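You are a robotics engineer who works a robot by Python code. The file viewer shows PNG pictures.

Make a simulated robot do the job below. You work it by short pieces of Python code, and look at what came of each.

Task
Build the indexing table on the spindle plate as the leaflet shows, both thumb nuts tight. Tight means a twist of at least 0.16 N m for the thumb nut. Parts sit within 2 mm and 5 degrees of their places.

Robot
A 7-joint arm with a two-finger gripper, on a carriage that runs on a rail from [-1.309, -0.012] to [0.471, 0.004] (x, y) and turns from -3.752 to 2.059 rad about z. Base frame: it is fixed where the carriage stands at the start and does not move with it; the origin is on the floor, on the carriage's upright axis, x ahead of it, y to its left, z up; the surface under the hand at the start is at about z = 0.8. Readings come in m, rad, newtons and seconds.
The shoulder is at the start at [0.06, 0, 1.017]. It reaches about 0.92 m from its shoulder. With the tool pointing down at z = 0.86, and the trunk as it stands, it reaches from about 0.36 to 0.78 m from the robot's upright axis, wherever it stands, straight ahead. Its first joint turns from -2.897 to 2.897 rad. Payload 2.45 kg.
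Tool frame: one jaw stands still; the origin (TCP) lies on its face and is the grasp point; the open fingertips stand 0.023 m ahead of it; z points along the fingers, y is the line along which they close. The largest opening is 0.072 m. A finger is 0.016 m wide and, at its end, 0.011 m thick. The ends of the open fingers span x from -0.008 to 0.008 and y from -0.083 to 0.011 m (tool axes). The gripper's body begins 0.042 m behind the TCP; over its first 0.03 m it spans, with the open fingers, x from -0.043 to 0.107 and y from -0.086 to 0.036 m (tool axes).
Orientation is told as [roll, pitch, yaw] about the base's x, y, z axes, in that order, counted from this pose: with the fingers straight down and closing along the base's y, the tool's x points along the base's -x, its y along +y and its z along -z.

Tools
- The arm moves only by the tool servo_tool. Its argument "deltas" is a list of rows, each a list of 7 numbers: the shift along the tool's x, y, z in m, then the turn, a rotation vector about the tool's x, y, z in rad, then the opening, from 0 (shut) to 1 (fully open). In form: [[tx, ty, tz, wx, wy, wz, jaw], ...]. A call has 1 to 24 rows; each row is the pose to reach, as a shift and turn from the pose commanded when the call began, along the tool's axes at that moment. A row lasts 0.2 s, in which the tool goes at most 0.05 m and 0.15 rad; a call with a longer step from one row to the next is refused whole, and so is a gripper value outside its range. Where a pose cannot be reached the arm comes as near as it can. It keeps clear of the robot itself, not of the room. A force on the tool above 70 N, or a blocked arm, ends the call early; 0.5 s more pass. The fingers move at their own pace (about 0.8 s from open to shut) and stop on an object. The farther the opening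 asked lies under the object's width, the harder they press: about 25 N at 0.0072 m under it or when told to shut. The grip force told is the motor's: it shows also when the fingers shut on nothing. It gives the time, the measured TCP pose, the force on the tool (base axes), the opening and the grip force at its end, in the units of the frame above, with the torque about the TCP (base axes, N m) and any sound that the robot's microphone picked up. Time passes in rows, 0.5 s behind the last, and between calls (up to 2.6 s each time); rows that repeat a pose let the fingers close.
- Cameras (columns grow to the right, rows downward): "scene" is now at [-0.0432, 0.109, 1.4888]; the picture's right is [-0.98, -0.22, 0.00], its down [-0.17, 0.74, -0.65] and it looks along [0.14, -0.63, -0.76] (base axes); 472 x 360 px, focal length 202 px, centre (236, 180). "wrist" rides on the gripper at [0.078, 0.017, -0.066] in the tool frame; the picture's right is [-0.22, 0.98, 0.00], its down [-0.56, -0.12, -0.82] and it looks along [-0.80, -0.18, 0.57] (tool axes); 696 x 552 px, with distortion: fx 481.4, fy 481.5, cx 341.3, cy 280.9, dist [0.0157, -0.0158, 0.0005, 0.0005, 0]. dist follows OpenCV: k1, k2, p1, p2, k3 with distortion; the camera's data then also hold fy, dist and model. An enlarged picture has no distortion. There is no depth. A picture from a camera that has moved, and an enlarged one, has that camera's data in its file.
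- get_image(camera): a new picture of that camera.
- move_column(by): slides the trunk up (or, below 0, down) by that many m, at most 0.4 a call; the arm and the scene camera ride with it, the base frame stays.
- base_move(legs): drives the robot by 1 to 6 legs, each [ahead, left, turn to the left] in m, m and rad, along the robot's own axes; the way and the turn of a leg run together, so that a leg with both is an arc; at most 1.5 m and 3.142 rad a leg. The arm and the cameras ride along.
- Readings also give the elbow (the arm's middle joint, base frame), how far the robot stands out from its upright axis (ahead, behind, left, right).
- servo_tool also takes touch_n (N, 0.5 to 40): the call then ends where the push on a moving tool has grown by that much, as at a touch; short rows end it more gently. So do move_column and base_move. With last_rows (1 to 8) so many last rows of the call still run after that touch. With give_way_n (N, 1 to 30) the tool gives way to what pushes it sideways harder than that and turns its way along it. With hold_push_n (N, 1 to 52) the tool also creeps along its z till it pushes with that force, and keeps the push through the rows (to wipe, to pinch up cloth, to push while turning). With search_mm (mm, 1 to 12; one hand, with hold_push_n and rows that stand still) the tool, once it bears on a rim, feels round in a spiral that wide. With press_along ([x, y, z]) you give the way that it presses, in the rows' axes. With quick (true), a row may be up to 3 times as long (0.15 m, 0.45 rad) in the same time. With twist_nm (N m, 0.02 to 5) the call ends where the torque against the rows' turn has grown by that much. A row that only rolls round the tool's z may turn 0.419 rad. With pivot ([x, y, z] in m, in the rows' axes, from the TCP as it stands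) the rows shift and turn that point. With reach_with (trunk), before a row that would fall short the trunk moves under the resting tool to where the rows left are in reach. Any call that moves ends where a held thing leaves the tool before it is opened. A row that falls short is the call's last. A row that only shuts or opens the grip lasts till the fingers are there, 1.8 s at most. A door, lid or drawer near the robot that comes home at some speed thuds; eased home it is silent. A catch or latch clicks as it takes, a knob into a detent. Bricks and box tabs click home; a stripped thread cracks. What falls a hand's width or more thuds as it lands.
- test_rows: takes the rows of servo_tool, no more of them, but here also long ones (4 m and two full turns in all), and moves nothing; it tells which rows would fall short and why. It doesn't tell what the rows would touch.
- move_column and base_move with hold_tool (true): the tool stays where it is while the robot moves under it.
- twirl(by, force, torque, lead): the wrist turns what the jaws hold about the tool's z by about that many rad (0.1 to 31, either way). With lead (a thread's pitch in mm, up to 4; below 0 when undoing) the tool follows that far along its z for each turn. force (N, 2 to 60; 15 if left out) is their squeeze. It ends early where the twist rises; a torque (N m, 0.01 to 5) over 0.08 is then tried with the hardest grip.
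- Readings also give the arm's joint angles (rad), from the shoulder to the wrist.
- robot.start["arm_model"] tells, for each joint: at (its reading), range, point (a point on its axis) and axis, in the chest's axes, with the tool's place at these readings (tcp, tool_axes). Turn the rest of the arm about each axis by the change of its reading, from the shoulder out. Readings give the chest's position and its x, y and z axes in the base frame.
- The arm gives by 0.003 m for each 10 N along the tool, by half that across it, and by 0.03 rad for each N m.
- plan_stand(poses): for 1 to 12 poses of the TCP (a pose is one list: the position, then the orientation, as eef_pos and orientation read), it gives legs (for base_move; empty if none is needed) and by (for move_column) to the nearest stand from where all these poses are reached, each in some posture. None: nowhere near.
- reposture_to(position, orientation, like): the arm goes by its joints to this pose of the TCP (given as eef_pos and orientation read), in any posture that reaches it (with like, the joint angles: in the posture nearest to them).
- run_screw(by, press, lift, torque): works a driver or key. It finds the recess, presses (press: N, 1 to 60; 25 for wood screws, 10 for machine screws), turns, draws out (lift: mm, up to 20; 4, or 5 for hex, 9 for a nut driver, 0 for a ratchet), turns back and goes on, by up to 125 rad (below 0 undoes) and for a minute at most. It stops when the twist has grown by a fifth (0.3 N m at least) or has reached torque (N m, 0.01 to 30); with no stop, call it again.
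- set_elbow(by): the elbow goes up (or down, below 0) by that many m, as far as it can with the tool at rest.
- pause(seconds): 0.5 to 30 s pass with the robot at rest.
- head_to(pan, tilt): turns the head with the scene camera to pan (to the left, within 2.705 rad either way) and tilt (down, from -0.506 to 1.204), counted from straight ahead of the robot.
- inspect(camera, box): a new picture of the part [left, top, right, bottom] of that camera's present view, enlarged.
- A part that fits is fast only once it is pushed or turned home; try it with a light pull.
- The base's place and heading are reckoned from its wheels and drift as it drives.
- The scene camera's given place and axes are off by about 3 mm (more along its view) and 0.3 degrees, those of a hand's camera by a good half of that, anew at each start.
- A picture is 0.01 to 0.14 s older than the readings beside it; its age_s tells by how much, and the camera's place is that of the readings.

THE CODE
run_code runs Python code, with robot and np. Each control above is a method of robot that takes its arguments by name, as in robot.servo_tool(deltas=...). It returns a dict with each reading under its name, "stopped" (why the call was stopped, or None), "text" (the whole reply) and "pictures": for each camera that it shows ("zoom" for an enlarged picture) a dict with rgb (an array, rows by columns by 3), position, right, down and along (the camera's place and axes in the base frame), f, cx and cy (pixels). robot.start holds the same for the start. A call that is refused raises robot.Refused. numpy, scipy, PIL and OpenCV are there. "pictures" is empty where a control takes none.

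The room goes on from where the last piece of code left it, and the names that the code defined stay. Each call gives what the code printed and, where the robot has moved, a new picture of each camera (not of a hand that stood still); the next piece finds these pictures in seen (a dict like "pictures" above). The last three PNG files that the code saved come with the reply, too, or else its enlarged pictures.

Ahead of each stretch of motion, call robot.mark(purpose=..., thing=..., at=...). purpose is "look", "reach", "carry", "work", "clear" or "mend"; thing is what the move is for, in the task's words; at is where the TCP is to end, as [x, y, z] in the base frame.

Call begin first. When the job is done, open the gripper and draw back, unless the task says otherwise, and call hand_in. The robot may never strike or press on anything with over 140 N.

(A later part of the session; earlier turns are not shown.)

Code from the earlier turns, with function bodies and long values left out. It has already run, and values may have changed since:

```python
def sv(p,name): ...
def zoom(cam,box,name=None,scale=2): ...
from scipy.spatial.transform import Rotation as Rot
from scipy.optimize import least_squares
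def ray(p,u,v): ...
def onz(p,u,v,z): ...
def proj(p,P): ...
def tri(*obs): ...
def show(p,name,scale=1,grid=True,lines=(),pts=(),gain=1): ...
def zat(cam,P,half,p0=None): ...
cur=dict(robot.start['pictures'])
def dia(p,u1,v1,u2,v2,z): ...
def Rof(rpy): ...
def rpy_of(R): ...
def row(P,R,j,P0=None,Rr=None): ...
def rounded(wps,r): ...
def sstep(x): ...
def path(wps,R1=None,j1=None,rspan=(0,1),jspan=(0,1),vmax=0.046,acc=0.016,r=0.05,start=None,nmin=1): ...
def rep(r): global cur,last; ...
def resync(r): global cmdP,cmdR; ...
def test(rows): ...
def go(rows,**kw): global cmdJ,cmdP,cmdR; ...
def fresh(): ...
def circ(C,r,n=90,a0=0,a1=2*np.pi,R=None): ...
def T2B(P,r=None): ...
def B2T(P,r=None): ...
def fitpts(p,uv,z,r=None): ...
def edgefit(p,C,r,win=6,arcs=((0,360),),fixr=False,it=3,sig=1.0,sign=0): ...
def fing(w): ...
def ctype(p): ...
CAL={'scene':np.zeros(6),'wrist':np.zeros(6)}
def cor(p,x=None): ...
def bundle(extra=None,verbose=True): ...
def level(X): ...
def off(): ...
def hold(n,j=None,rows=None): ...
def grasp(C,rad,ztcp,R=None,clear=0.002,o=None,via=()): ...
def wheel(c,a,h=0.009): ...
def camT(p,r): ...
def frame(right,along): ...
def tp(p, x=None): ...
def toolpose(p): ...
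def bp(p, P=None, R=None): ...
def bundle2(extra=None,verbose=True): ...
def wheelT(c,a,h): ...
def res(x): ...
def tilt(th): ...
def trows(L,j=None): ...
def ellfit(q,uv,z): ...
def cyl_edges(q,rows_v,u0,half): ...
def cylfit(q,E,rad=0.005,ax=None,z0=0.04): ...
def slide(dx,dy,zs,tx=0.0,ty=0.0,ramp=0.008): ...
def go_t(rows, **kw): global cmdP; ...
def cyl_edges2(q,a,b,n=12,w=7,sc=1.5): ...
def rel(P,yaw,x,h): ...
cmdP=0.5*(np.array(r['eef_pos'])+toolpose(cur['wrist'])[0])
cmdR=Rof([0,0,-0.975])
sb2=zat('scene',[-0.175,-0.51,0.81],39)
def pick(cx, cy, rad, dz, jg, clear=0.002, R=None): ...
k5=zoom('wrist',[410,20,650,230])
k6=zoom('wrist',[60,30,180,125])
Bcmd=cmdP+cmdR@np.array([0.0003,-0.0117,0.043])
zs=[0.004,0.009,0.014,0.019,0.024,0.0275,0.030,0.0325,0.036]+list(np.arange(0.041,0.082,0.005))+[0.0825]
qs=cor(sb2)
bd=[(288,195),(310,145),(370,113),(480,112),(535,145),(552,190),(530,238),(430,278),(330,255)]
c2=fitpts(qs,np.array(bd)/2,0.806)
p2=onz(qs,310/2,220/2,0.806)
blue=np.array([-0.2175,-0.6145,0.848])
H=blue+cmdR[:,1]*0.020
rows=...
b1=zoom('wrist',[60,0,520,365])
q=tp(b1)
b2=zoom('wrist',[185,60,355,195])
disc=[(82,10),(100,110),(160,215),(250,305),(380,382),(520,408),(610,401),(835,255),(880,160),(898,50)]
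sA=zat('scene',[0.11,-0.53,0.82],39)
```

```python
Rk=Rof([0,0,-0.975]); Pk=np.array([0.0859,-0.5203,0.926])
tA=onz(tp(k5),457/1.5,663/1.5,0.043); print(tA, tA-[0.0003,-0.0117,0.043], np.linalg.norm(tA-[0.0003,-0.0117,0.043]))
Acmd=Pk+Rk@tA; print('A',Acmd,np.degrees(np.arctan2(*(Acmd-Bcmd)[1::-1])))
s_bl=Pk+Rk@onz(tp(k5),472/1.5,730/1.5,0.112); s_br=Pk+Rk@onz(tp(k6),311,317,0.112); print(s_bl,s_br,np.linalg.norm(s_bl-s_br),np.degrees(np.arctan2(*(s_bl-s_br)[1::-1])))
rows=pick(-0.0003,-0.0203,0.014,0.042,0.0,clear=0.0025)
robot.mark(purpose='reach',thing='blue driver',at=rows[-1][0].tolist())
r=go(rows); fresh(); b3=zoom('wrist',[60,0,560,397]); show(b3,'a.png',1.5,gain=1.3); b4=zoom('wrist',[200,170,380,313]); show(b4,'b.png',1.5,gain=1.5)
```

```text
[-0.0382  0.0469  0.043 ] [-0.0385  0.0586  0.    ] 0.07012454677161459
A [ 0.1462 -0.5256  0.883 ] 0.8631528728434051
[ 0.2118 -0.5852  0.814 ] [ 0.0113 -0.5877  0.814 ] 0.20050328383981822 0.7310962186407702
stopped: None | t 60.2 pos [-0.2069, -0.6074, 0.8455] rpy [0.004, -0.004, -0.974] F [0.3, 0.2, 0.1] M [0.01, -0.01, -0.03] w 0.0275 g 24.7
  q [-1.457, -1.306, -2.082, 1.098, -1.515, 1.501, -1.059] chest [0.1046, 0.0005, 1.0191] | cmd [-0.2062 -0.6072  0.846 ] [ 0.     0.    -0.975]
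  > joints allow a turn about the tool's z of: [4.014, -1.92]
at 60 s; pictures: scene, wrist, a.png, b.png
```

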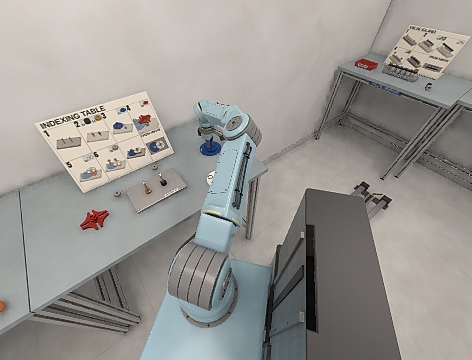

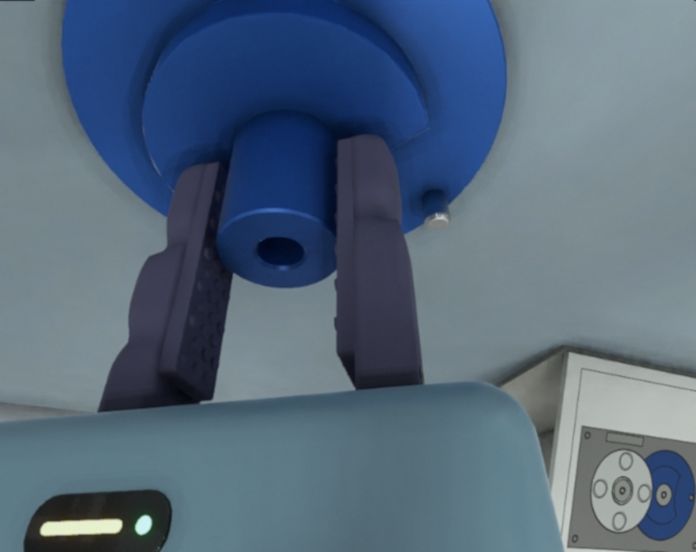

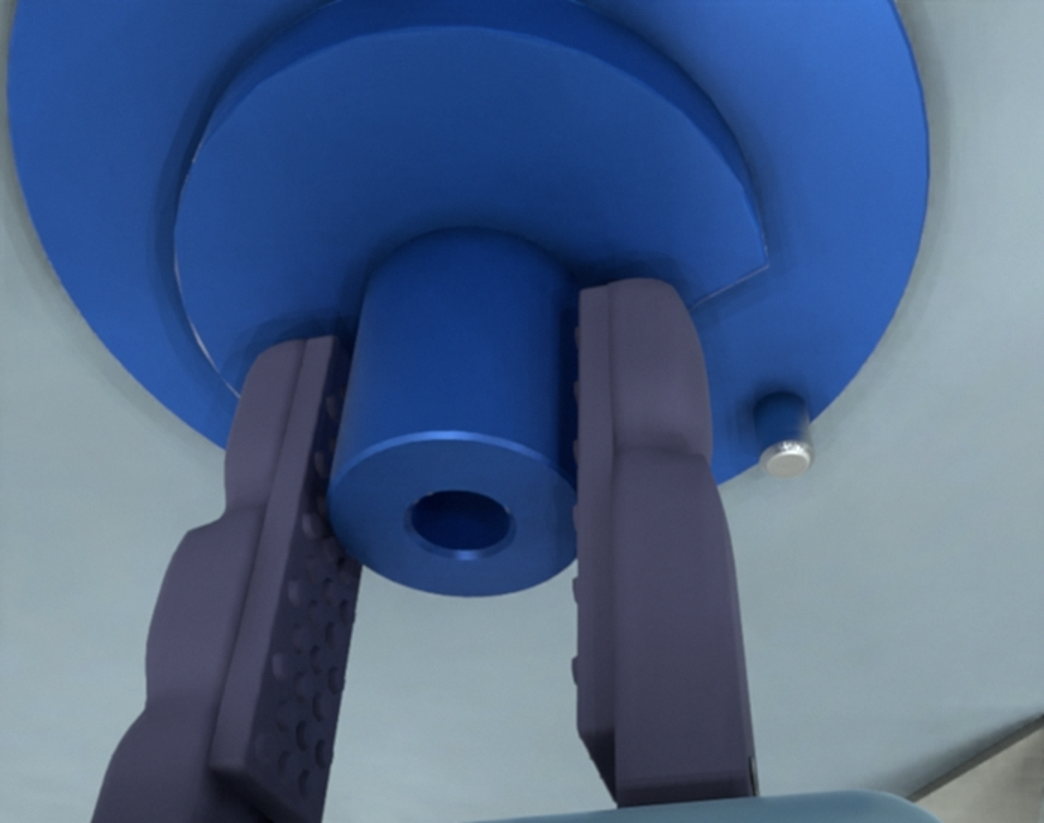

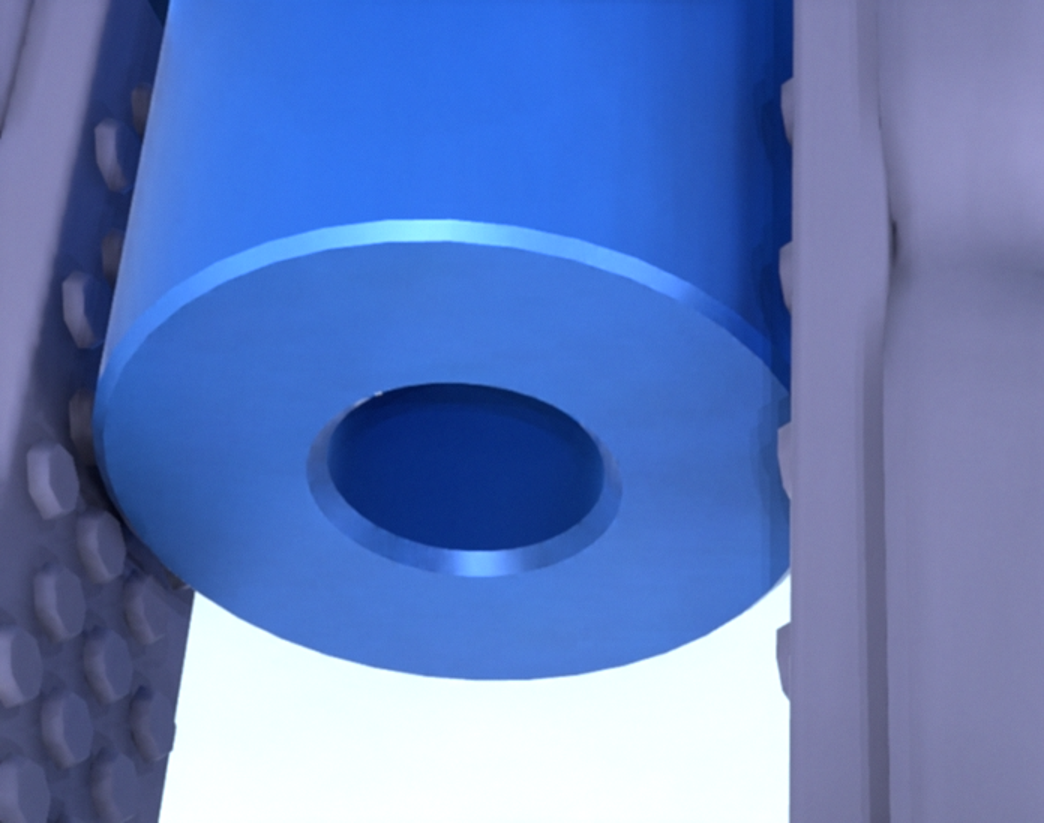

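```python
q=tp(b3); q4=tp(b4)
for z in (-0.004,-0.003,-0.002):
    print(z,ellfit(q4,[(306,465),(345,408),(450,381),(560,408),(622,490),(580,552),(480,577),(360,540)],z)[:2],ellfit(q4,[(94,420),(130,325),(250,247),(420,219),(600,251),(720,317),(700,636),(500,681),(300,647),(200,593)],z+.0005)[:2])
disc=[(14,10),(10,130),(40,250),(110,360),(215,440),(735,478),(830,408),(900,290),(928,150),(905,25)]
for z in (0.038,0.039,0.040): print('disc',z,ellfit(q,disc,z)[:2])
for z in (0.027,0.028,0.029,0.030,0.031): 
    C,rr,e=ellfit(q,[(175,250),(195,160),(250,85),(350,38),(470,26),(600,58),(700,125),(755,215),(190,325),(235,390)],z)
    pn=onz(q,788/1.5,462/1.5,z); d=pn-[0.0,-0.0137,z]; print(z,C,rr,'pin',pn,np.linalg.norm(d),np.degrees(np.arctan2(*(cmdR@d)[1::-1])),'corner',np.degrees(np.arctan2(*(cmdR@(onz(q,768/1.5,266/1.5,z)-C))[1::-1])))
print(tri((bp(b1,np.array([-0.2009,-0.6033,0.888]),cmdR),783/1.5,314/1.5),(bp(b3,cmdP,cmdR),788/1.5,462/1.5)))
```

```text
-0.004 (array([ 0.0025, -0.013 , -0.004 ]), np.float64(0.005848840982098814)) (array([ 0.0024, -0.0133, -0.0035]), np.float64(0.013612875465898825))
-0.003 (array([ 0.0013, -0.0135, -0.003 ]), np.float64(0.005940022695845342)) (array([ 0.0012, -0.0137, -0.0025]), np.float64(0.013823138262284108))
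-0.002 (array([ 0.0001, -0.0139, -0.002 ]), np.float64(0.006031207427349593)) (array([-0.    , -0.0142, -0.0015]), np.float64(0.014033400070254012))
disc 0.038 (array([ 0.0024, -0.0134,  0.038 ]), np.float64(0.05504087365188573))
disc 0.039 (array([ 0.0017, -0.0137,  0.039 ]), np.float64(0.05555865122696205))
disc 0.04 (array([ 0.0009, -0.014 ,  0.04  ]), np.float64(0.0560764273031666))
0.027 [ 0.0032 -0.0129  0.027 ] 0.03473264099655694 pin [-0.0306  0.0221  0.027 ] 0.0471137041823773 -6.347370127086538 corner 34.74846671294679
0.028 [ 0.0024 -0.0132  0.028 ] 0.03509682188968932 pin [-0.0317  0.0222  0.028 ] 0.04790379066428737 -7.359734594979884 corner 34.74818472870408
0.029 [ 0.0016 -0.0135  0.029 ] 0.035461000379131316 pin [-0.0329  0.0222  0.029 ] 0.048708344712706034 -8.33895243719607 corner 34.747904370336386
0.03 [ 0.0008 -0.0139  0.03  ] 0.035825176728024655 pin [-0.034   0.0223  0.03  ] 0.04952666126155032 -9.28608067310164 corner 34.74762645460391
0.031 [ 0.     -0.0142  0.031 ] 0.036189350809767776 pin [-0.0352  0.0223  0.031 ] 0.05035806939509818 -10.202178405552159 corner 34.7473503234589
(array([-0.1674, -0.6248,  0.8141]), [0.19, 0.19])
at 60 s; pictures: none, as the robot has not moved
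```

```python
inh=np.array([0.0008,-0.0139,0.0455]); R1=Rof([0,0,-0.975+0.178])
H=Acmd+[0,0,0.008]-R1@inh
rows=path([cmdP+[0.03,0.01,0.115],H+[-0.03,-0.008,0.018],H],R1=R1,rspan=(0.2,0.85),r=0.07,vmax=0.04,acc=0.010)
print(np.array([x[0] for x in rows])); test(rows)
robot.mark(purpose='carry',thing='blue driver',at=[H[0],H[1],0.866])
r=go(rows); fresh(); print(toolpose(cur['wrist'])[0])
b5=zoom('wrist',[60,0,560,397]); show(b5,'a.png',1.5,gain=1.3)
sA2=zat('scene',[0.13,-0.53,0.87],39); show(sA2,'b.png',2)
```

```text
[[-0.2044 -0.6066  0.8526]
 [-0.2002 -0.6052  0.8688]
 [-0.1935 -0.603   0.8944]
 [-0.1789 -0.5986  0.9274]
 [-0.1497 -0.591   0.952 ]
 [-0.1124 -0.5819  0.9595]
 [-0.0741 -0.5727  0.9588]
 [-0.0358 -0.5635  0.958 ]
 [ 0.0025 -0.5543  0.9572]
 [ 0.0408 -0.5451  0.9563]
 [ 0.0791 -0.5358  0.9551]
 [ 0.1133 -0.5275  0.9511]
 [ 0.1374 -0.5214  0.9451]
 [ 0.1516 -0.5178  0.9393]
 [ 0.1567 -0.5164  0.9365]]
15 rows: every row is in reach
stopped: None | t 63.7 pos [0.1564, -0.519, 0.9351] rpy [-0.003, 0.004, -0.8] F [0.3, 1.1, -3.2] M [0.03, -0.05, 0.01] w 0.0275 g 25.3
  q [-1.644, -1.019, -1.812, 1.929, -1.504, 1.41, -0.195] chest [0.1057, 0.0008, 1.0171] | cmd [ 0.1567 -0.5164  0.9365] [ 0.     0.    -0.797]
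  > joints allow a turn about the tool's z of: [3.142, -2.793]
[ 0.1555 -0.5169  0.9348]
at 64 s; pictures: scene, wrist, a.png, b.png
```

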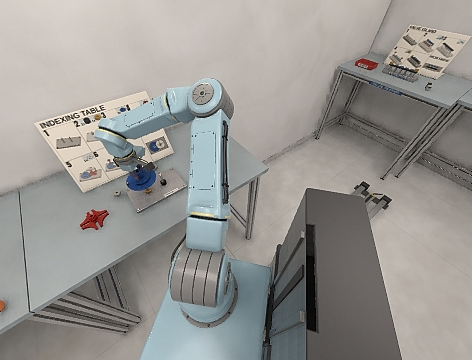

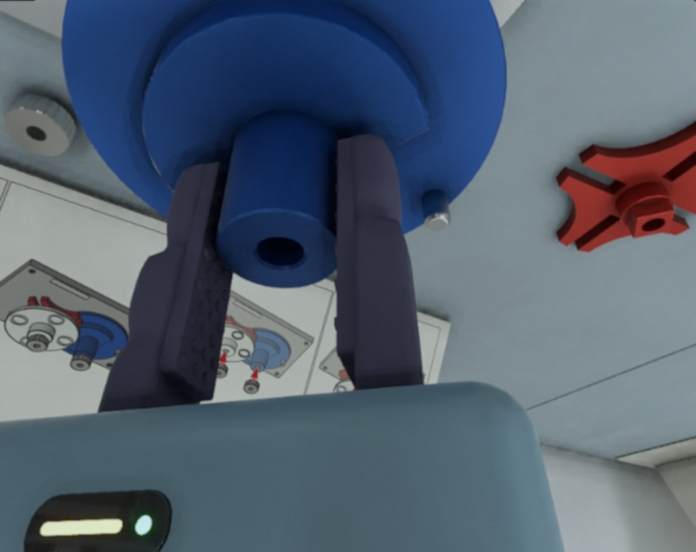

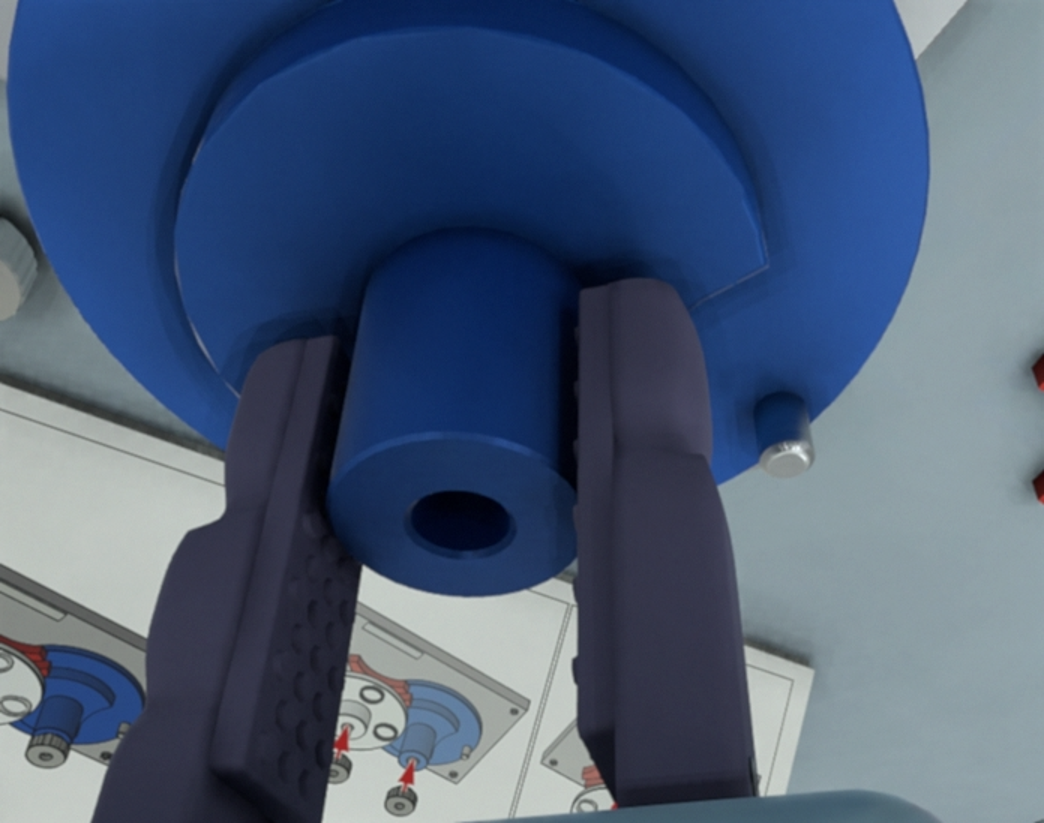

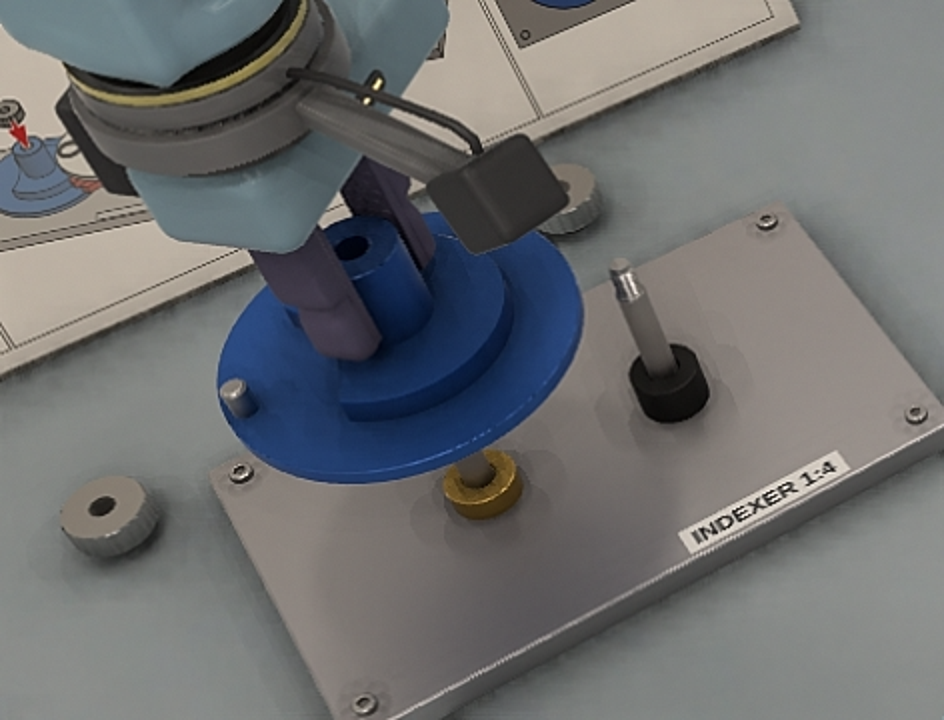

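```python
e1=zoom('wrist',[0,0,150,160]); e2=zoom('wrist',[450,0,570,95]); e3=zoom('wrist',[550,120,696,260])
show(e1,'a.png',1.5); show(e2,'b.png',1); show(e3,'c.png',1.5)
```

```text
at 64 s; pictures: a.png, b.png, c.png
```

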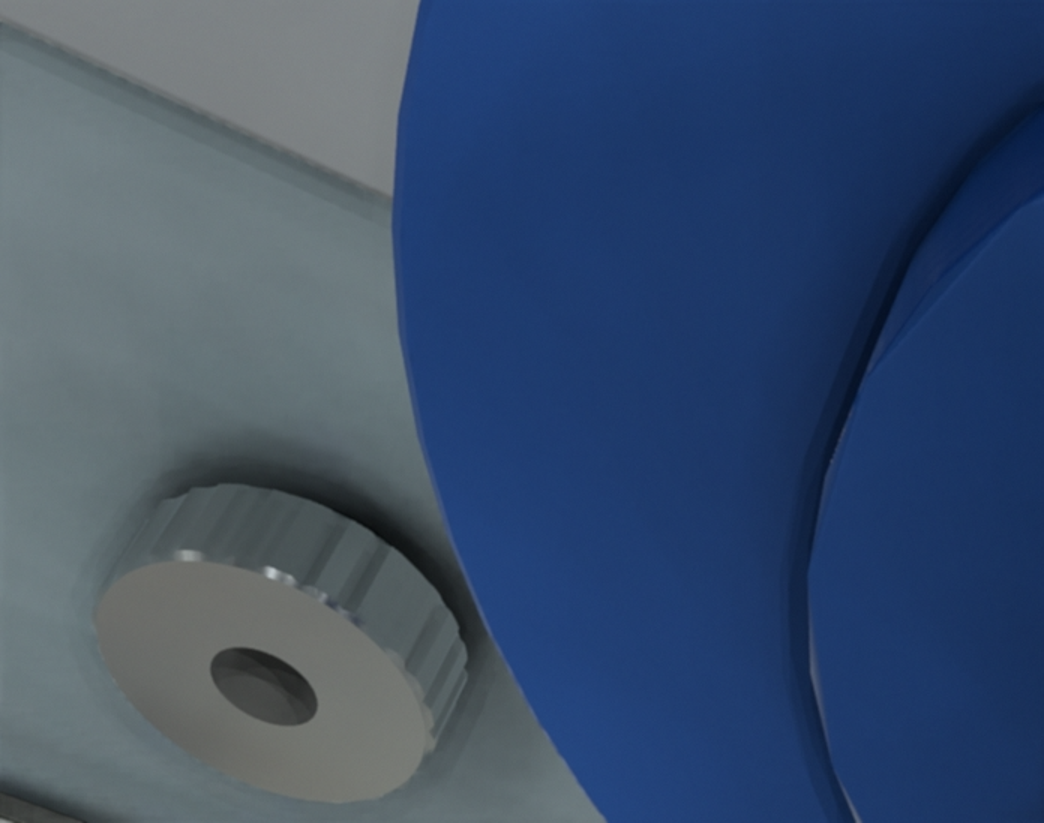

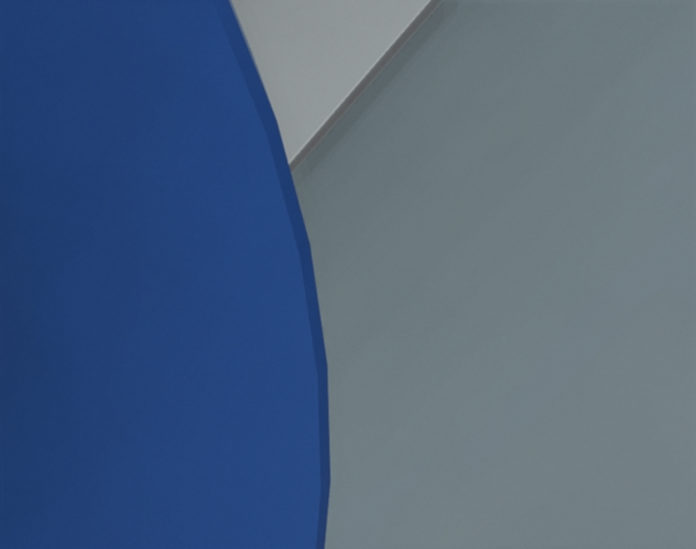

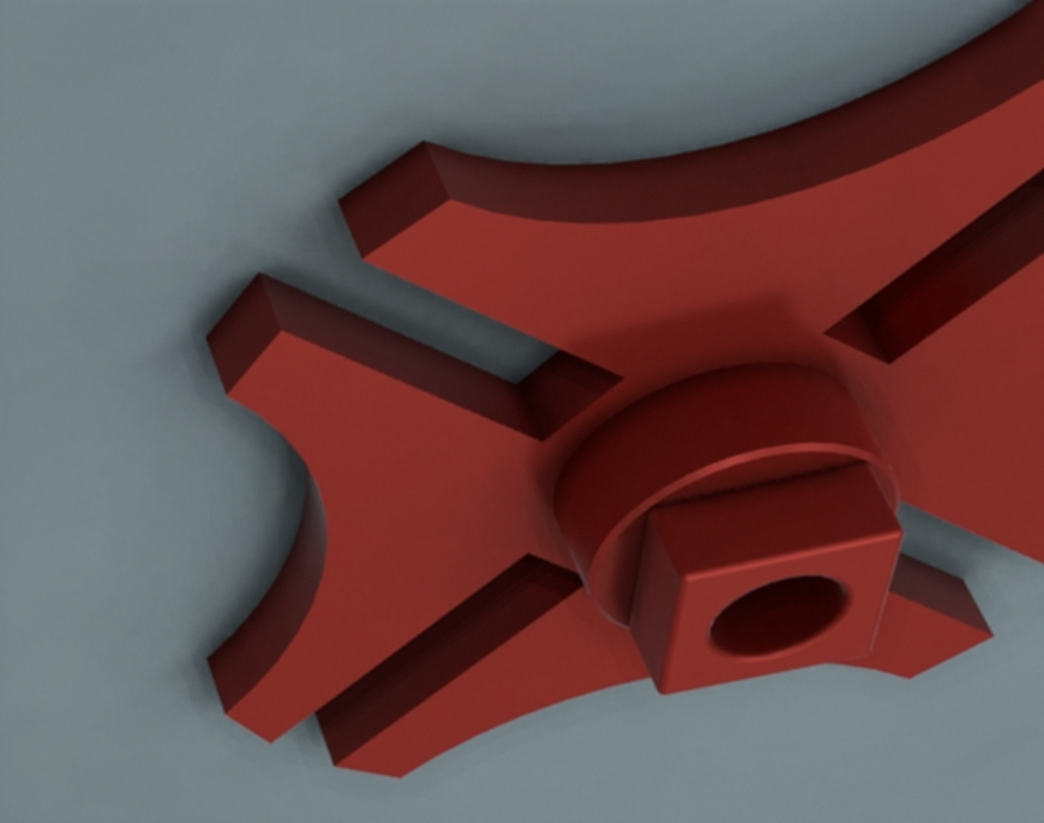

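```python
th=np.radians(0.8); ex=np.array([np.cos(th),np.sin(th),0]); ey=np.array([-np.sin(th),np.cos(th),0]); PO=(Acmd+Bcmd)/2; PO[2]=0.811
def PL(x,y,z=0): return PO+ex*x+ey*y+np.array([0,0,z])
def toPL(P): d=np.asarray(P)-PO; return np.array([d@ex,d@ey,d[2]])
# plate edges as seen from the known pose over B
print('ref corner',toPL(onz(bp(k5,Pk,Rk),487/1.5,770/1.5,0.811)),toPL(onz(bp(k5,Pk,Rk),1040/1.5,212/1.5,0.811)),toPL(onz(bp(k5,Pk,Rk),15/1.5,637/1.5,0.811)),toPL(onz(bp(k6,Pk,Rk),190,354,0.811)))
Rm=toolpose(cur['wrist'])[1]
for dz in (0,-0.0015):
  for RR,nm in ((cmdR,'cmd'),(Rm,'meas')):
    P=cmdP+[0,0,dz]
    print(dz,nm,'back',toPL(onz(bp(e1,P,RR),5/1.5,20/1.5,0.811)),toPL(onz(bp(e1,P,RR),385/1.5,193/1.5,0.811)),'left',toPL(onz(bp(e2,P,RR),433,0,0.811)),toPL(onz(bp(e2,P,RR),290,164,0.811)),'bore',toPL(P+RR@inh))
# scene camera from the plate itself
def scene_pnp(obs):
    def res(x): return np.r_[np.concatenate([proj(cor(p,x),P)-np.array([u,v])/2 for p,P,u,v in obs])/0.5,(x-CAL['scene'])/[.003,.003,.004,.004,.004,.004]]
    s=least_squares(res,CAL['scene'],x_scale=.001); print(s.x,np.abs(s.fun).max()); return s.x
xs=scene_pnp([(sA2,PL(.1,-.06,.003),240,471),(sA2,PL(-.1,-.06,.003),766,220),(sA2,PL(-.1,.06,.003),916,412),(sA2,PL(.1,.06,.003),363,702),(sA2,Bcmd,619,264)])
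qs=cor(sA2,xs)
for z in (0.936,0.9375,0.939): print(z,toPL(onz(qs,352/2,247/2,z)))
dd=[(218,378),(232,325),(300,470),(380,477),(470,450),(545,395),(584,310),(570,265)]
for z in (0.8935,0.895,0.8965): c=fitpts(qs,np.array(dd)/2,z); print(z,toPL(c[0]),c[1])
show(qs,'a.png',2,lines=[circ(PL(.035,0,0.895-.811),0.056),circ(PL(.035,0,0.9375-.811),0.014),circ(PL(.035,0,0.9375-.811),0.0053),circ(PL(.035,0,0.01),0.012)])
```

```text
ref corner [ 0.1095 -0.0688  0.    ] [0.109  0.0223 0.    ] [ 0.0357 -0.0696  0.    ] [-0.1098 -0.069   0.    ]
0 cmd back [-0.0669 -0.0696  0.    ] [-0.0411 -0.0695  0.    ] left [0.1098 0.0377 0.    ] [0.1097 0.025  0.    ] bore [0.035 0.    0.08 ]
0 meas back [-0.0672 -0.069   0.    ] [-0.0414 -0.0689  0.    ] left [0.1098 0.0377 0.    ] [0.1097 0.0251 0.    ] bore [0.035  0.0002 0.08  ]
-0.0015 cmd back [-0.0664 -0.0685  0.    ] [-0.0408 -0.0683  0.    ] left [0.109 0.038 0.   ] [0.1089 0.0255 0.    ] bore [0.035  0.     0.0785]
-0.0015 meas back [-0.0666 -0.0678  0.    ] [-0.0411 -0.0678  0.    ] left [0.109  0.0381 0.    ] [0.1089 0.0255 0.    ] bore [0.035  0.0002 0.0785]
[ 0.0012  0.0025 -0.004   0.003   0.0001 -0.004 ] 0.9628681291601151
0.936 [ 0.0359 -0.0018  0.125 ]
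0.9375 [ 0.0359 -0.0001  0.1265]
0.939 [0.036  0.0016 0.128 ]
0.8935 [0.0357 0.0003 0.0825] 0.05644536086008198
0.895 [0.0358 0.0019 0.084 ] 0.05630361544453686
0.8965 [0.0358 0.0034 0.0855] 0.05616186584422784
at 64 s; pictures: a.png
```

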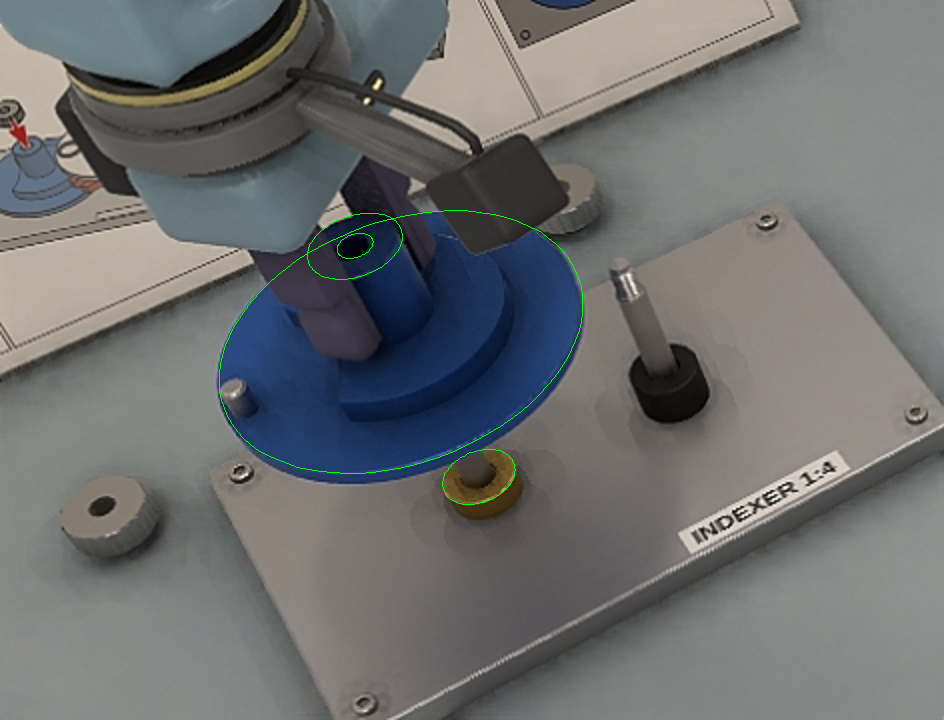

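```python
d=cmdR.T@np.array([-0.0004,0.0003,0])
zs=[0.003,0.007,0.011,0.015,0.0185,0.021,0.0235,0.027]+list(np.arange(0.032,0.063,0.005))+[0.0655,0.0675,0.069,0.0705,0.072,0.0735]
rows=slide(d[0],d[1],zs,ramp=0.003)
robot.mark(purpose='carry',thing='blue driver',at=[*rows[-1][0][:2],0.866])
r=go_t(rows,touch_n=8); fresh(); print(toolpose(cur['wrist'])[0],cmdP)
```

```text
stopped: stopped in row 21: the force on the tool changed by as much as was asked; the commanded pose now lies on the row's line, as far along as the tool got | t 68.4 pos [0.1559, -0.5175, 0.8679] rpy [-0.002, 0.003, -0.801] F [-0.2, -0.5, -2.9] M [0.02, -0.05, -0.02] w 0.0275 g 24.9
  q [-1.677, -1.127, -1.899, 1.967, -1.627, 1.326, -0.082] chest [0.1058, 0.0008, 1.0166] | cmd [ 0.1559 -0.5175  0.8679] [ 0.     0.    -0.797]
  > joints allow a turn about the tool's z of: [3.142, -2.793]
  > stopped in row 21: the force on the tool changed by as much as was asked; the commanded pose now lies on the row's line, as far along as the tool got
[ 0.1564 -0.5162  0.8678] [ 0.1563 -0.5161  0.8693]
at 68 s; pictures: scene, wrist
```

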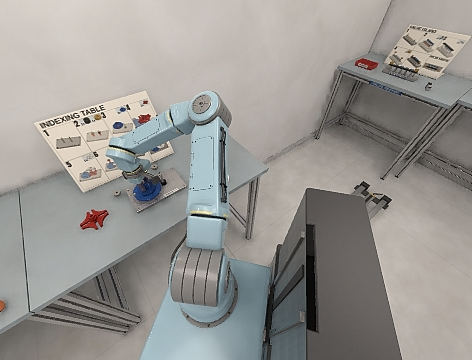

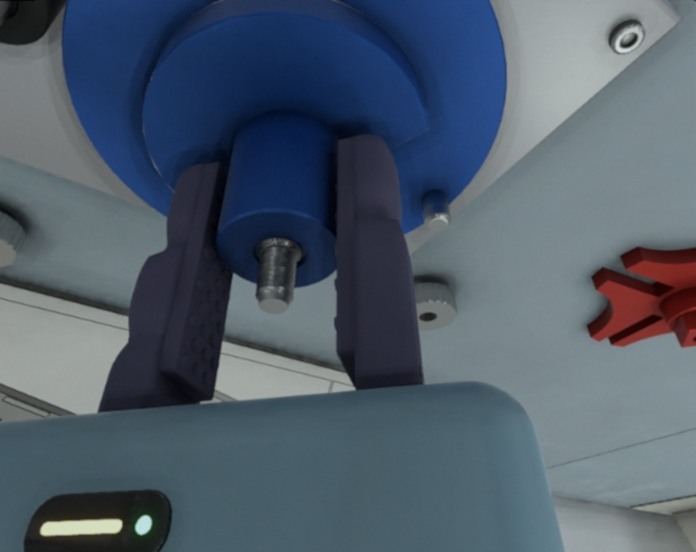

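```python
b6=zoom('wrist',[200,190,360,317]); show(b6,'a.png',1.5,gain=1.5)
sA3=zat('scene',[0.13,-0.53,0.85],39); qs=cor(sA3,xs)
show(qs,'b.png',2,lines=[circ(PL(.035,0,0.0155),0.056),circ(PL(.035,0,0.058),0.014),circ(PL(.035+.0495,0,0.026),0.004),circ(PL(.035,0,0.026),0.0355)])
b7=zoom('wrist',[0,0,696,552])
q=bp(b7,cmdP-[0,0,0.0012],cmdR)
print('screw',toPL(onz(q,627,38,0.814)),'pin',toPL(onz(q,437,222,0.8385)))
```

```text
screw [0.1005 0.0603 0.003 ] pin [0.0844 0.0001 0.0275]
at 68 s; pictures: a.png, b.png
```

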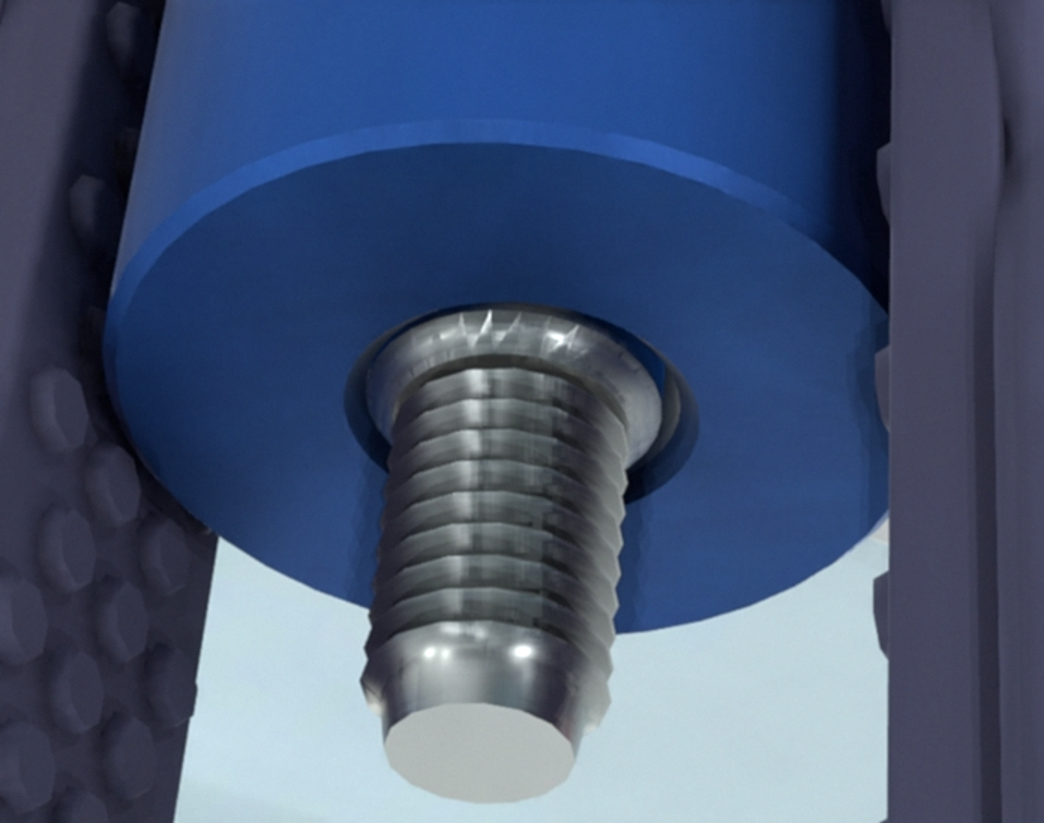

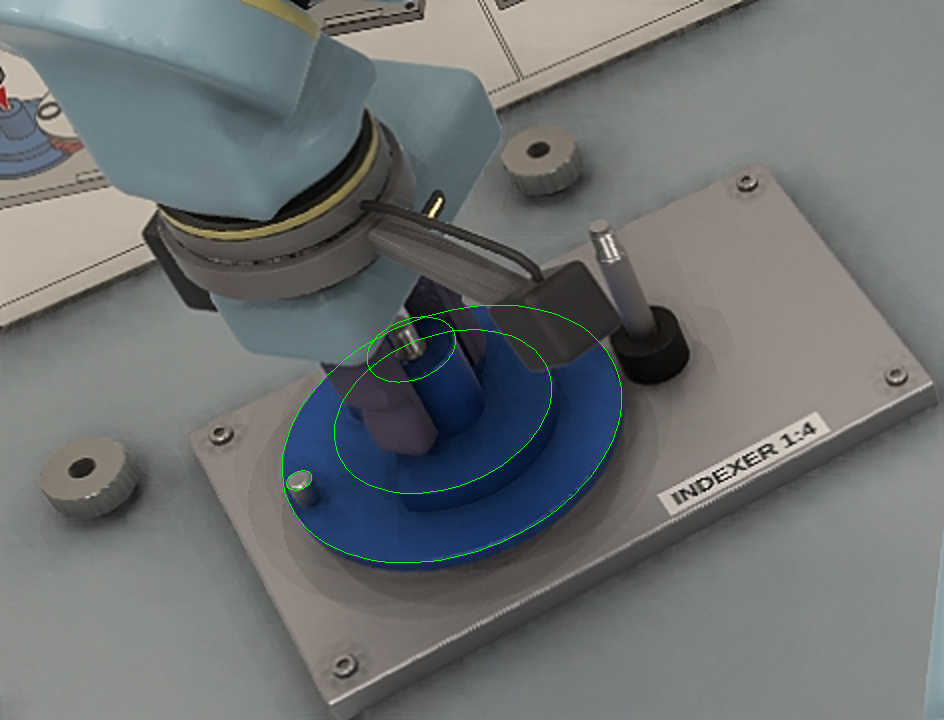

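```python
q=bp(e3,np.array([0.1567,-0.5164,0.9357]),cmdR)
sq=np.array([onz(q,u/1.5,v/1.5,0.829) for u,v in ((685,576),(901,532),(872,655),(664,694))]); print(sq,sq.mean(0),onz(q,781/1.5,617/1.5,0.829))
print([round(np.degrees(np.arctan2(*(sq[(i+1)%4]-sq[i])[1::-1])),1) for i in range(4)],[round(np.linalg.norm(sq[(i+1)%4]-sq[i]),4) for i in range(4)])
for a,b in (((362,258),(624,378)),((282,331),(542,440)),((335,766),(580,590)),((823,333),(1040,175))):
    d=onz(q,a[0]/1.5,a[1]/1.5,0.809)-onz(q,b[0]/1.5,b[1]/1.5,0.809); print(np.degrees(np.arctan2(d[1],d[0])))
red=np.array([0.3612,-0.5283,0.829]); R1=Rof([0,0,np.radians(-34.5)])
H=red+R1[:,1]*0.015; H[2]=0.868
rows=trows([(0,0.001,0,0.5),(0,0.002,0,0.6)])
robot.mark(purpose='clear',thing='blue driver',at=(rows[-1][0]+[0,0,0.05]).tolist())
rows+=path([rows[-1][0]+[0,0,0.075],H+[-0.04,0,0.055],H],R1=R1,rspan=(0.3,0.9),start=rows[-1],j1=0.52,jspan=(0.5,0.8),acc=0.012,r=(0.028,0.06))
print(np.array([x[0] for x in rows]))
```

```text
[[ 0.3479 -0.5274  0.829 ]
 [ 0.3587 -0.514   0.829 ]
 [ 0.3731 -0.5246  0.829 ]
 [ 0.3619 -0.5381  0.829 ]] [ 0.3604 -0.526   0.829 ] [ 0.3607 -0.526   0.829 ]
[np.float64(51.2), np.float64(-36.5), np.float64(-129.5), np.float64(142.5)] [np.float64(0.0172), np.float64(0.0178), np.float64(0.0176), np.float64(0.0176)]
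-173.7869437055249
-172.92905888606043
-83.48691691975819
-84.37490755416867
[[ 0.157  -0.5154  0.8693]
 [ 0.1577 -0.5147  0.8693]
 [ 0.1577 -0.5147  0.8777]
 [ 0.1577 -0.5147  0.898 ]
 [ 0.1601 -0.5148  0.93  ]
 [ 0.1998 -0.515   0.9391]
 [ 0.2454 -0.5154  0.9334]
 [ 0.2906 -0.5157  0.9264]
 [ 0.3298 -0.5159  0.9088]
 [ 0.3533 -0.5159  0.8886]
 [ 0.3655 -0.5159  0.8738]
 [ 0.3697 -0.5159  0.868 ]]
at 68 s; pictures: none, as the robot has not moved
```

```python
red=np.array([0.3605,-0.5268,0.829]); R1=Rof([0,0,np.radians(-38.5)])
H=red+R1[:,1]*0.015; H[2]=0.868
rows=trows([(0,0.001,0,0.5),(0,0.002,0,0.6)])
rows+=path([rows[-1][0]+[0,0,0.075],H+[-0.04,0,0.055],H],R1=R1,rspan=(0.3,0.9),start=rows[-1],j1=0.52,jspan=(0.5,0.8),acc=0.012,r=(0.028,0.06))
robot.mark(purpose='reach',thing='red wheel',at=[H[0]-0.004,H[1]-0.004,0.843])
r=go(rows); fresh(); print(toolpose(cur['wrist'])[0])
r1p=zoom('wrist',[100,0,480,301]); show(r1p,'a.png',1.5,gain=1.3); r2p=zoom('wrist',[215,60,375,187]); show(r2p,'b.png',1.5,gain=1.4)
sA4=zat('scene',[0.13,-0.53,0.85],39); show(sA4,'c.png',2)
```

```text
stopped: None | t 71.1 pos [0.3691, -0.5147, 0.8669] rpy [-0.003, 0.001, -0.677] F [-0.2, 0.0, -0.7] M [0.01, -0.01, 0.0] w 0.0374 g 0.0
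  q [-2.171, -1.175, -1.922, 1.784, -1.621, 1.384, 0.091] chest [0.1045, 0.0007, 1.0176] | cmd [ 0.3698 -0.5151  0.868 ] [ 0.     0.    -0.672]
  > joints allow a turn about the tool's z of: [2.967, -2.967]
[ 0.3696 -0.5145  0.8651]
at 71 s; pictures: scene, wrist, a.png, b.png, c.png
```

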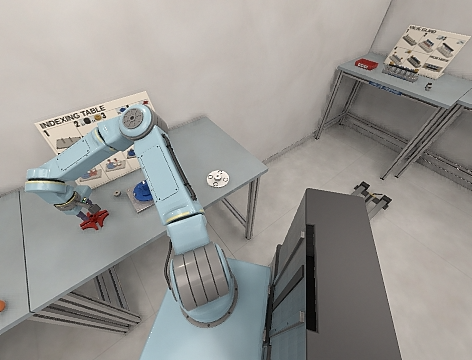

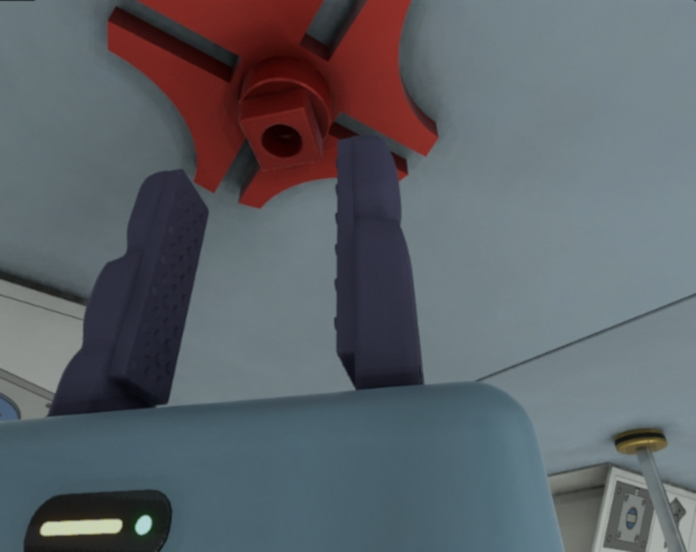

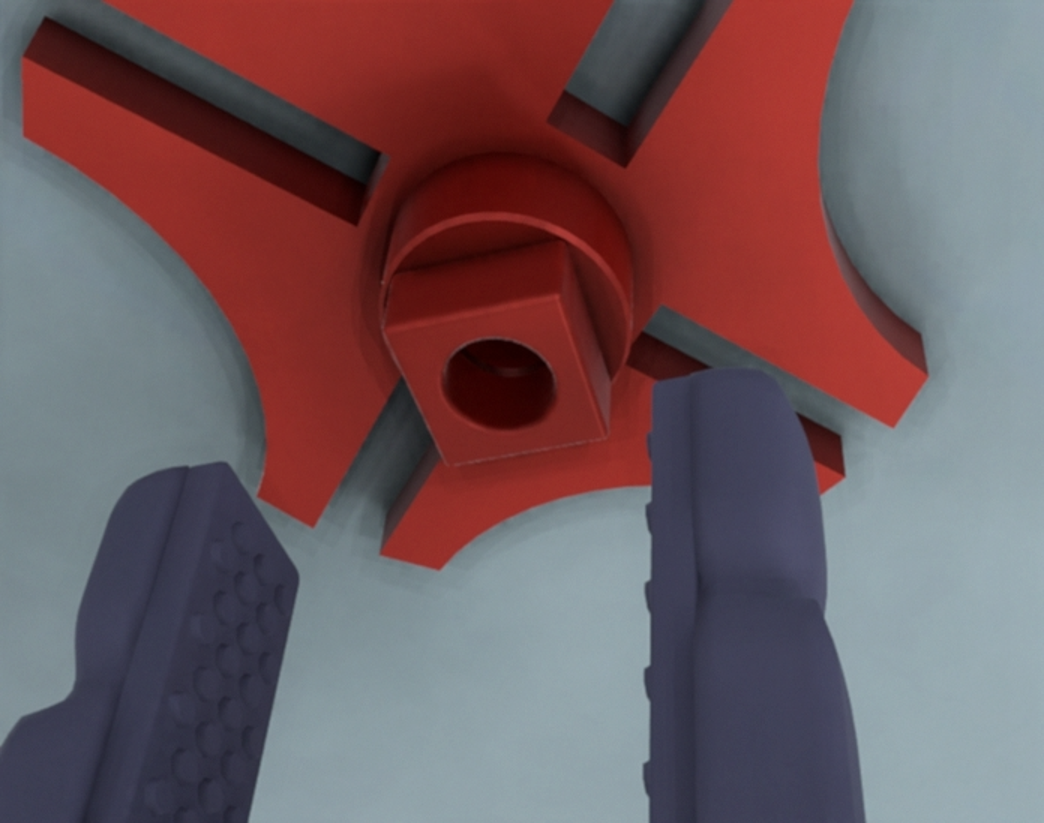

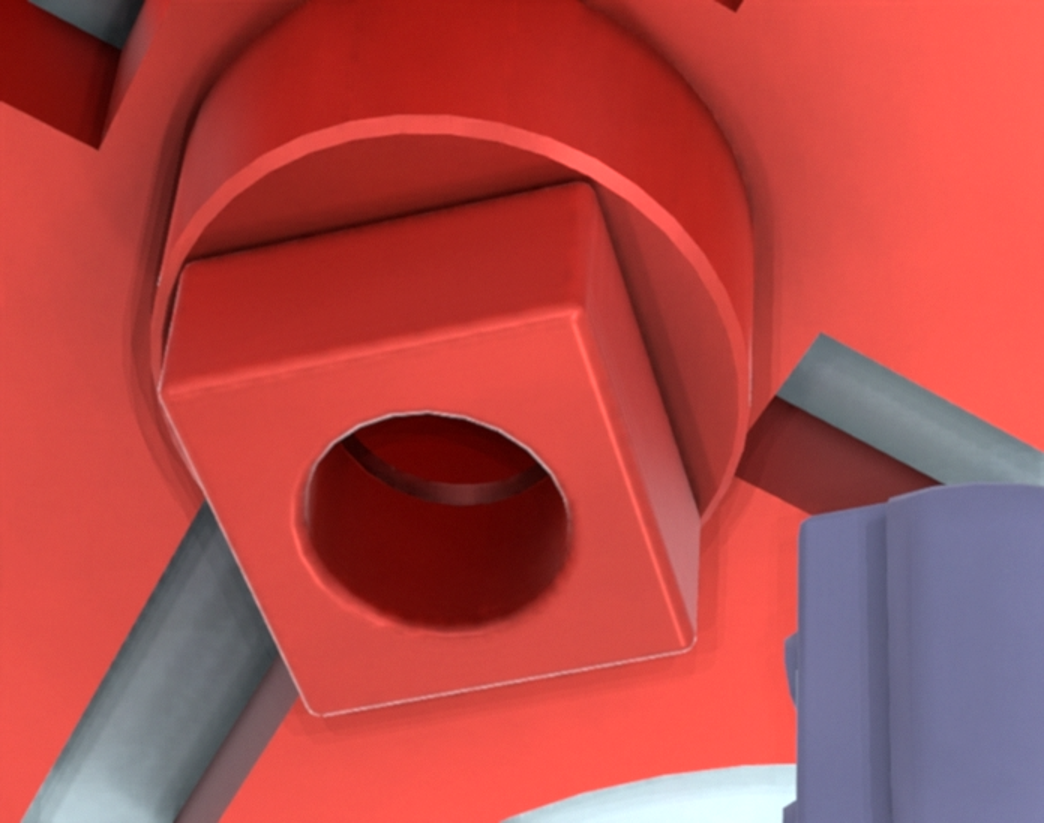

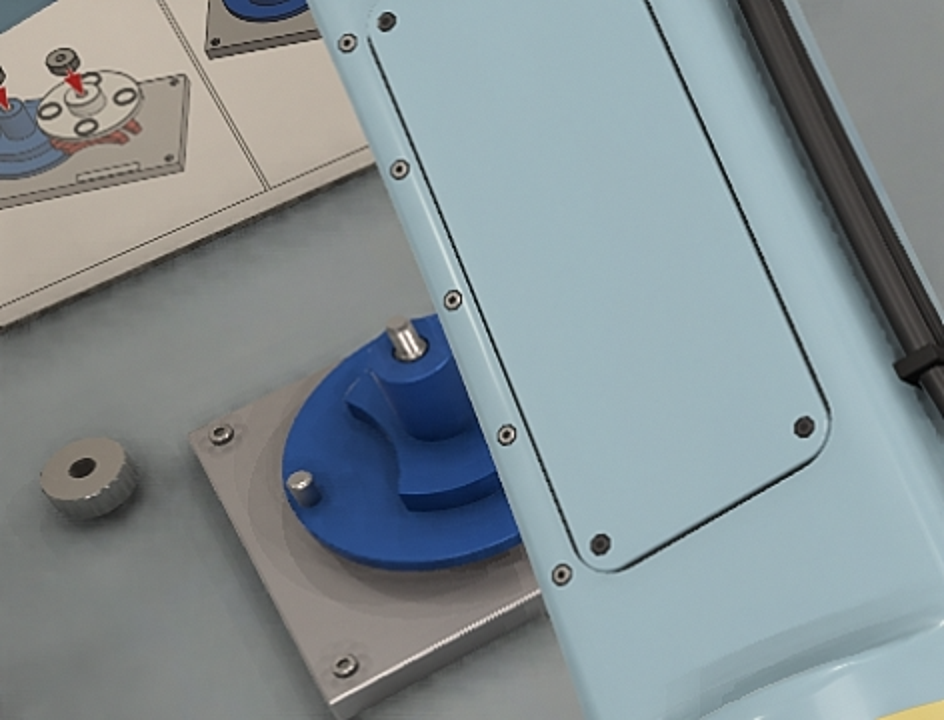

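```python
q=tp(r2p); q1=tp(r1p)
def ang(d): return round(float(np.degrees(np.arctan2(d[1],d[0]))),2)
for z in (0.037,0.038,0.039,0.040):
    sq=np.array([onz(q,u/1.5,v/1.5,z) for u,v in ((160,392),(580,307),(697,648),(313,718))])
    print(z,sq.mean(0),[ang(sq[(i+1)%4]-sq[i]) for i in range(4)],[round(np.linalg.norm(sq[(i+1)%4]-sq[i]),4) for i in range(4)],ellfit(q,[(305,505),(340,437),(430,412),(525,445),(571,530),(540,600),(455,631),(345,595)],z)[:2])
for z in (0.046,0.047,0.048,0.049): print('hubtop',z,ellfit(q,[(150,330),(185,220),(290,140),(420,114),(570,143),(690,240),(750,390),(725,495)],z+.0005)[:2],onz(q,185/1.5,263/1.5,z),onz(q,589/1.5,179/1.5,z))
for z in (0.056,0.057,0.058,0.059):
    P=np.array([onz(q1,u/1.5,v/1.5,z) for u,v in ((22,56),(357,225),(388,155),(548,122),(627,167),(662,306),(893,428),(314,528),(380,554),(928,375),(23,135),(257,496),(440,570))])
    print(z,[ang(P[0]-P[1]),ang(P[6]-P[5])],(P[0]+P[6])/2,np.linalg.norm(P[0]-P[6])/2,'bot',onz(q1,45/1.5,17/1.5,z+0.008)-P[0])
```

```text
0.037 [ 0.0001 -0.0164  0.037 ] [89.66, 179.44, -90.49, 0.01] [np.float64(0.0174), np.float64(0.0174), np.float64(0.0176), np.float64(0.0174)] (array([ 0.0001, -0.0165,  0.037 ]), np.float64(0.005574217578984102))
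0.038 [-0.0007 -0.0167  0.038 ] [89.66, 179.44, -90.49, 0.01] [np.float64(0.0175), np.float64(0.0176), np.float64(0.0177), np.float64(0.0176)] (array([-0.0007, -0.0168,  0.038 ]), np.float64(0.005627246220061022))
0.039 [-0.0014 -0.0171  0.039 ] [89.66, 179.44, -90.49, 0.01] [np.float64(0.0177), np.float64(0.0177), np.float64(0.0179), np.float64(0.0178)] (array([-0.0014, -0.0171,  0.039 ]), np.float64(0.005680276110386922))
0.04 [-0.0022 -0.0174  0.04  ] [89.66, 179.44, -90.49, 0.01] [np.float64(0.0179), np.float64(0.0179), np.float64(0.0181), np.float64(0.0179)] (array([-0.0022, -0.0174,  0.04  ]), np.float64(0.005733307231710951))
hubtop 0.046 (array([-0.0002, -0.0166,  0.0465]), np.float64(0.01293275390735798)) [ 0.0084 -0.0254  0.046 ] [ 0.0085 -0.0079  0.046 ]
hubtop 0.047 (array([-0.0009, -0.0169,  0.0475]), np.float64(0.013045432845295513)) [ 0.0078 -0.0257  0.047 ] [ 0.0078 -0.0082  0.047 ]
hubtop 0.048 (array([-0.0016, -0.0172,  0.0485]), np.float64(0.013158111461505239)) [ 0.0072 -0.0261  0.048 ] [ 0.0072 -0.0084  0.048 ]
hubtop 0.049 (array([-0.0023, -0.0175,  0.0495]), np.float64(0.013270789768693614)) [ 0.0065 -0.0265  0.049 ] [ 0.0066 -0.0086  0.049 ]
0.056 [-45.66, 134.14] [ 0.0004 -0.0163  0.056 ] 0.04870334517509984 bot [-0.0003 -0.0002  0.008 ]
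0.057 [-45.66, 134.14] [-0.0002 -0.0166  0.057 ] 0.04909526273816792 bot [-0.0003 -0.0002  0.008 ]
0.058 [-45.66, 134.14] [-0.0008 -0.0169  0.058 ] 0.049487180301236 bot [-0.0002 -0.0001  0.008 ]
0.059 [-45.66, 134.14] [-0.0015 -0.0171  0.059 ] 0.04987909786430408 bot [-0.0002 -0.0001  0.008 ]
at 71 s; pictures: none, as the robot has not moved
```

```python
R1=cmdR@Rot.from_rotvec([0,0,np.radians(-0.5)]).as_matrix()
rows=pick(-0.0007,-0.0168,0.009,0.0236,0.17,clear=0.002,R=R1)
robot.mark(purpose='reach',thing='red wheel',at=rows[-1][0].tolist())
r=go(rows); fresh(); r3p=zoom('wrist',[100,0,520,333]); show(r3p,'a.png',1.5,gain=1.3); r4p=zoom('wrist',[215,105,375,232]); show(r4p,'b.png',1.5,gain=1.4)
print(np.degrees(rpy_of(cmdR)))
```

```text
stopped: None | t 73.3 pos [0.3643, -0.5223, 0.8423] rpy [-0.001, 0.003, -0.665] F [0.1, -1.0, 0.3] M [0.04, -0.01, -0.03] w 0.0174 g 14.9
  q [-2.173, -1.211, -1.955, 1.77, -1.648, 1.354, 0.084] chest [0.1045, 0.0008, 1.0176] | cmd [ 0.3653 -0.5217  0.8444] [ 0.      0.     -0.6632]
  > joints allow a turn about the tool's z of: [2.967, -2.967]
[  0.   0. -38.]
at 73 s; pictures: scene, wrist, a.png, b.png
```

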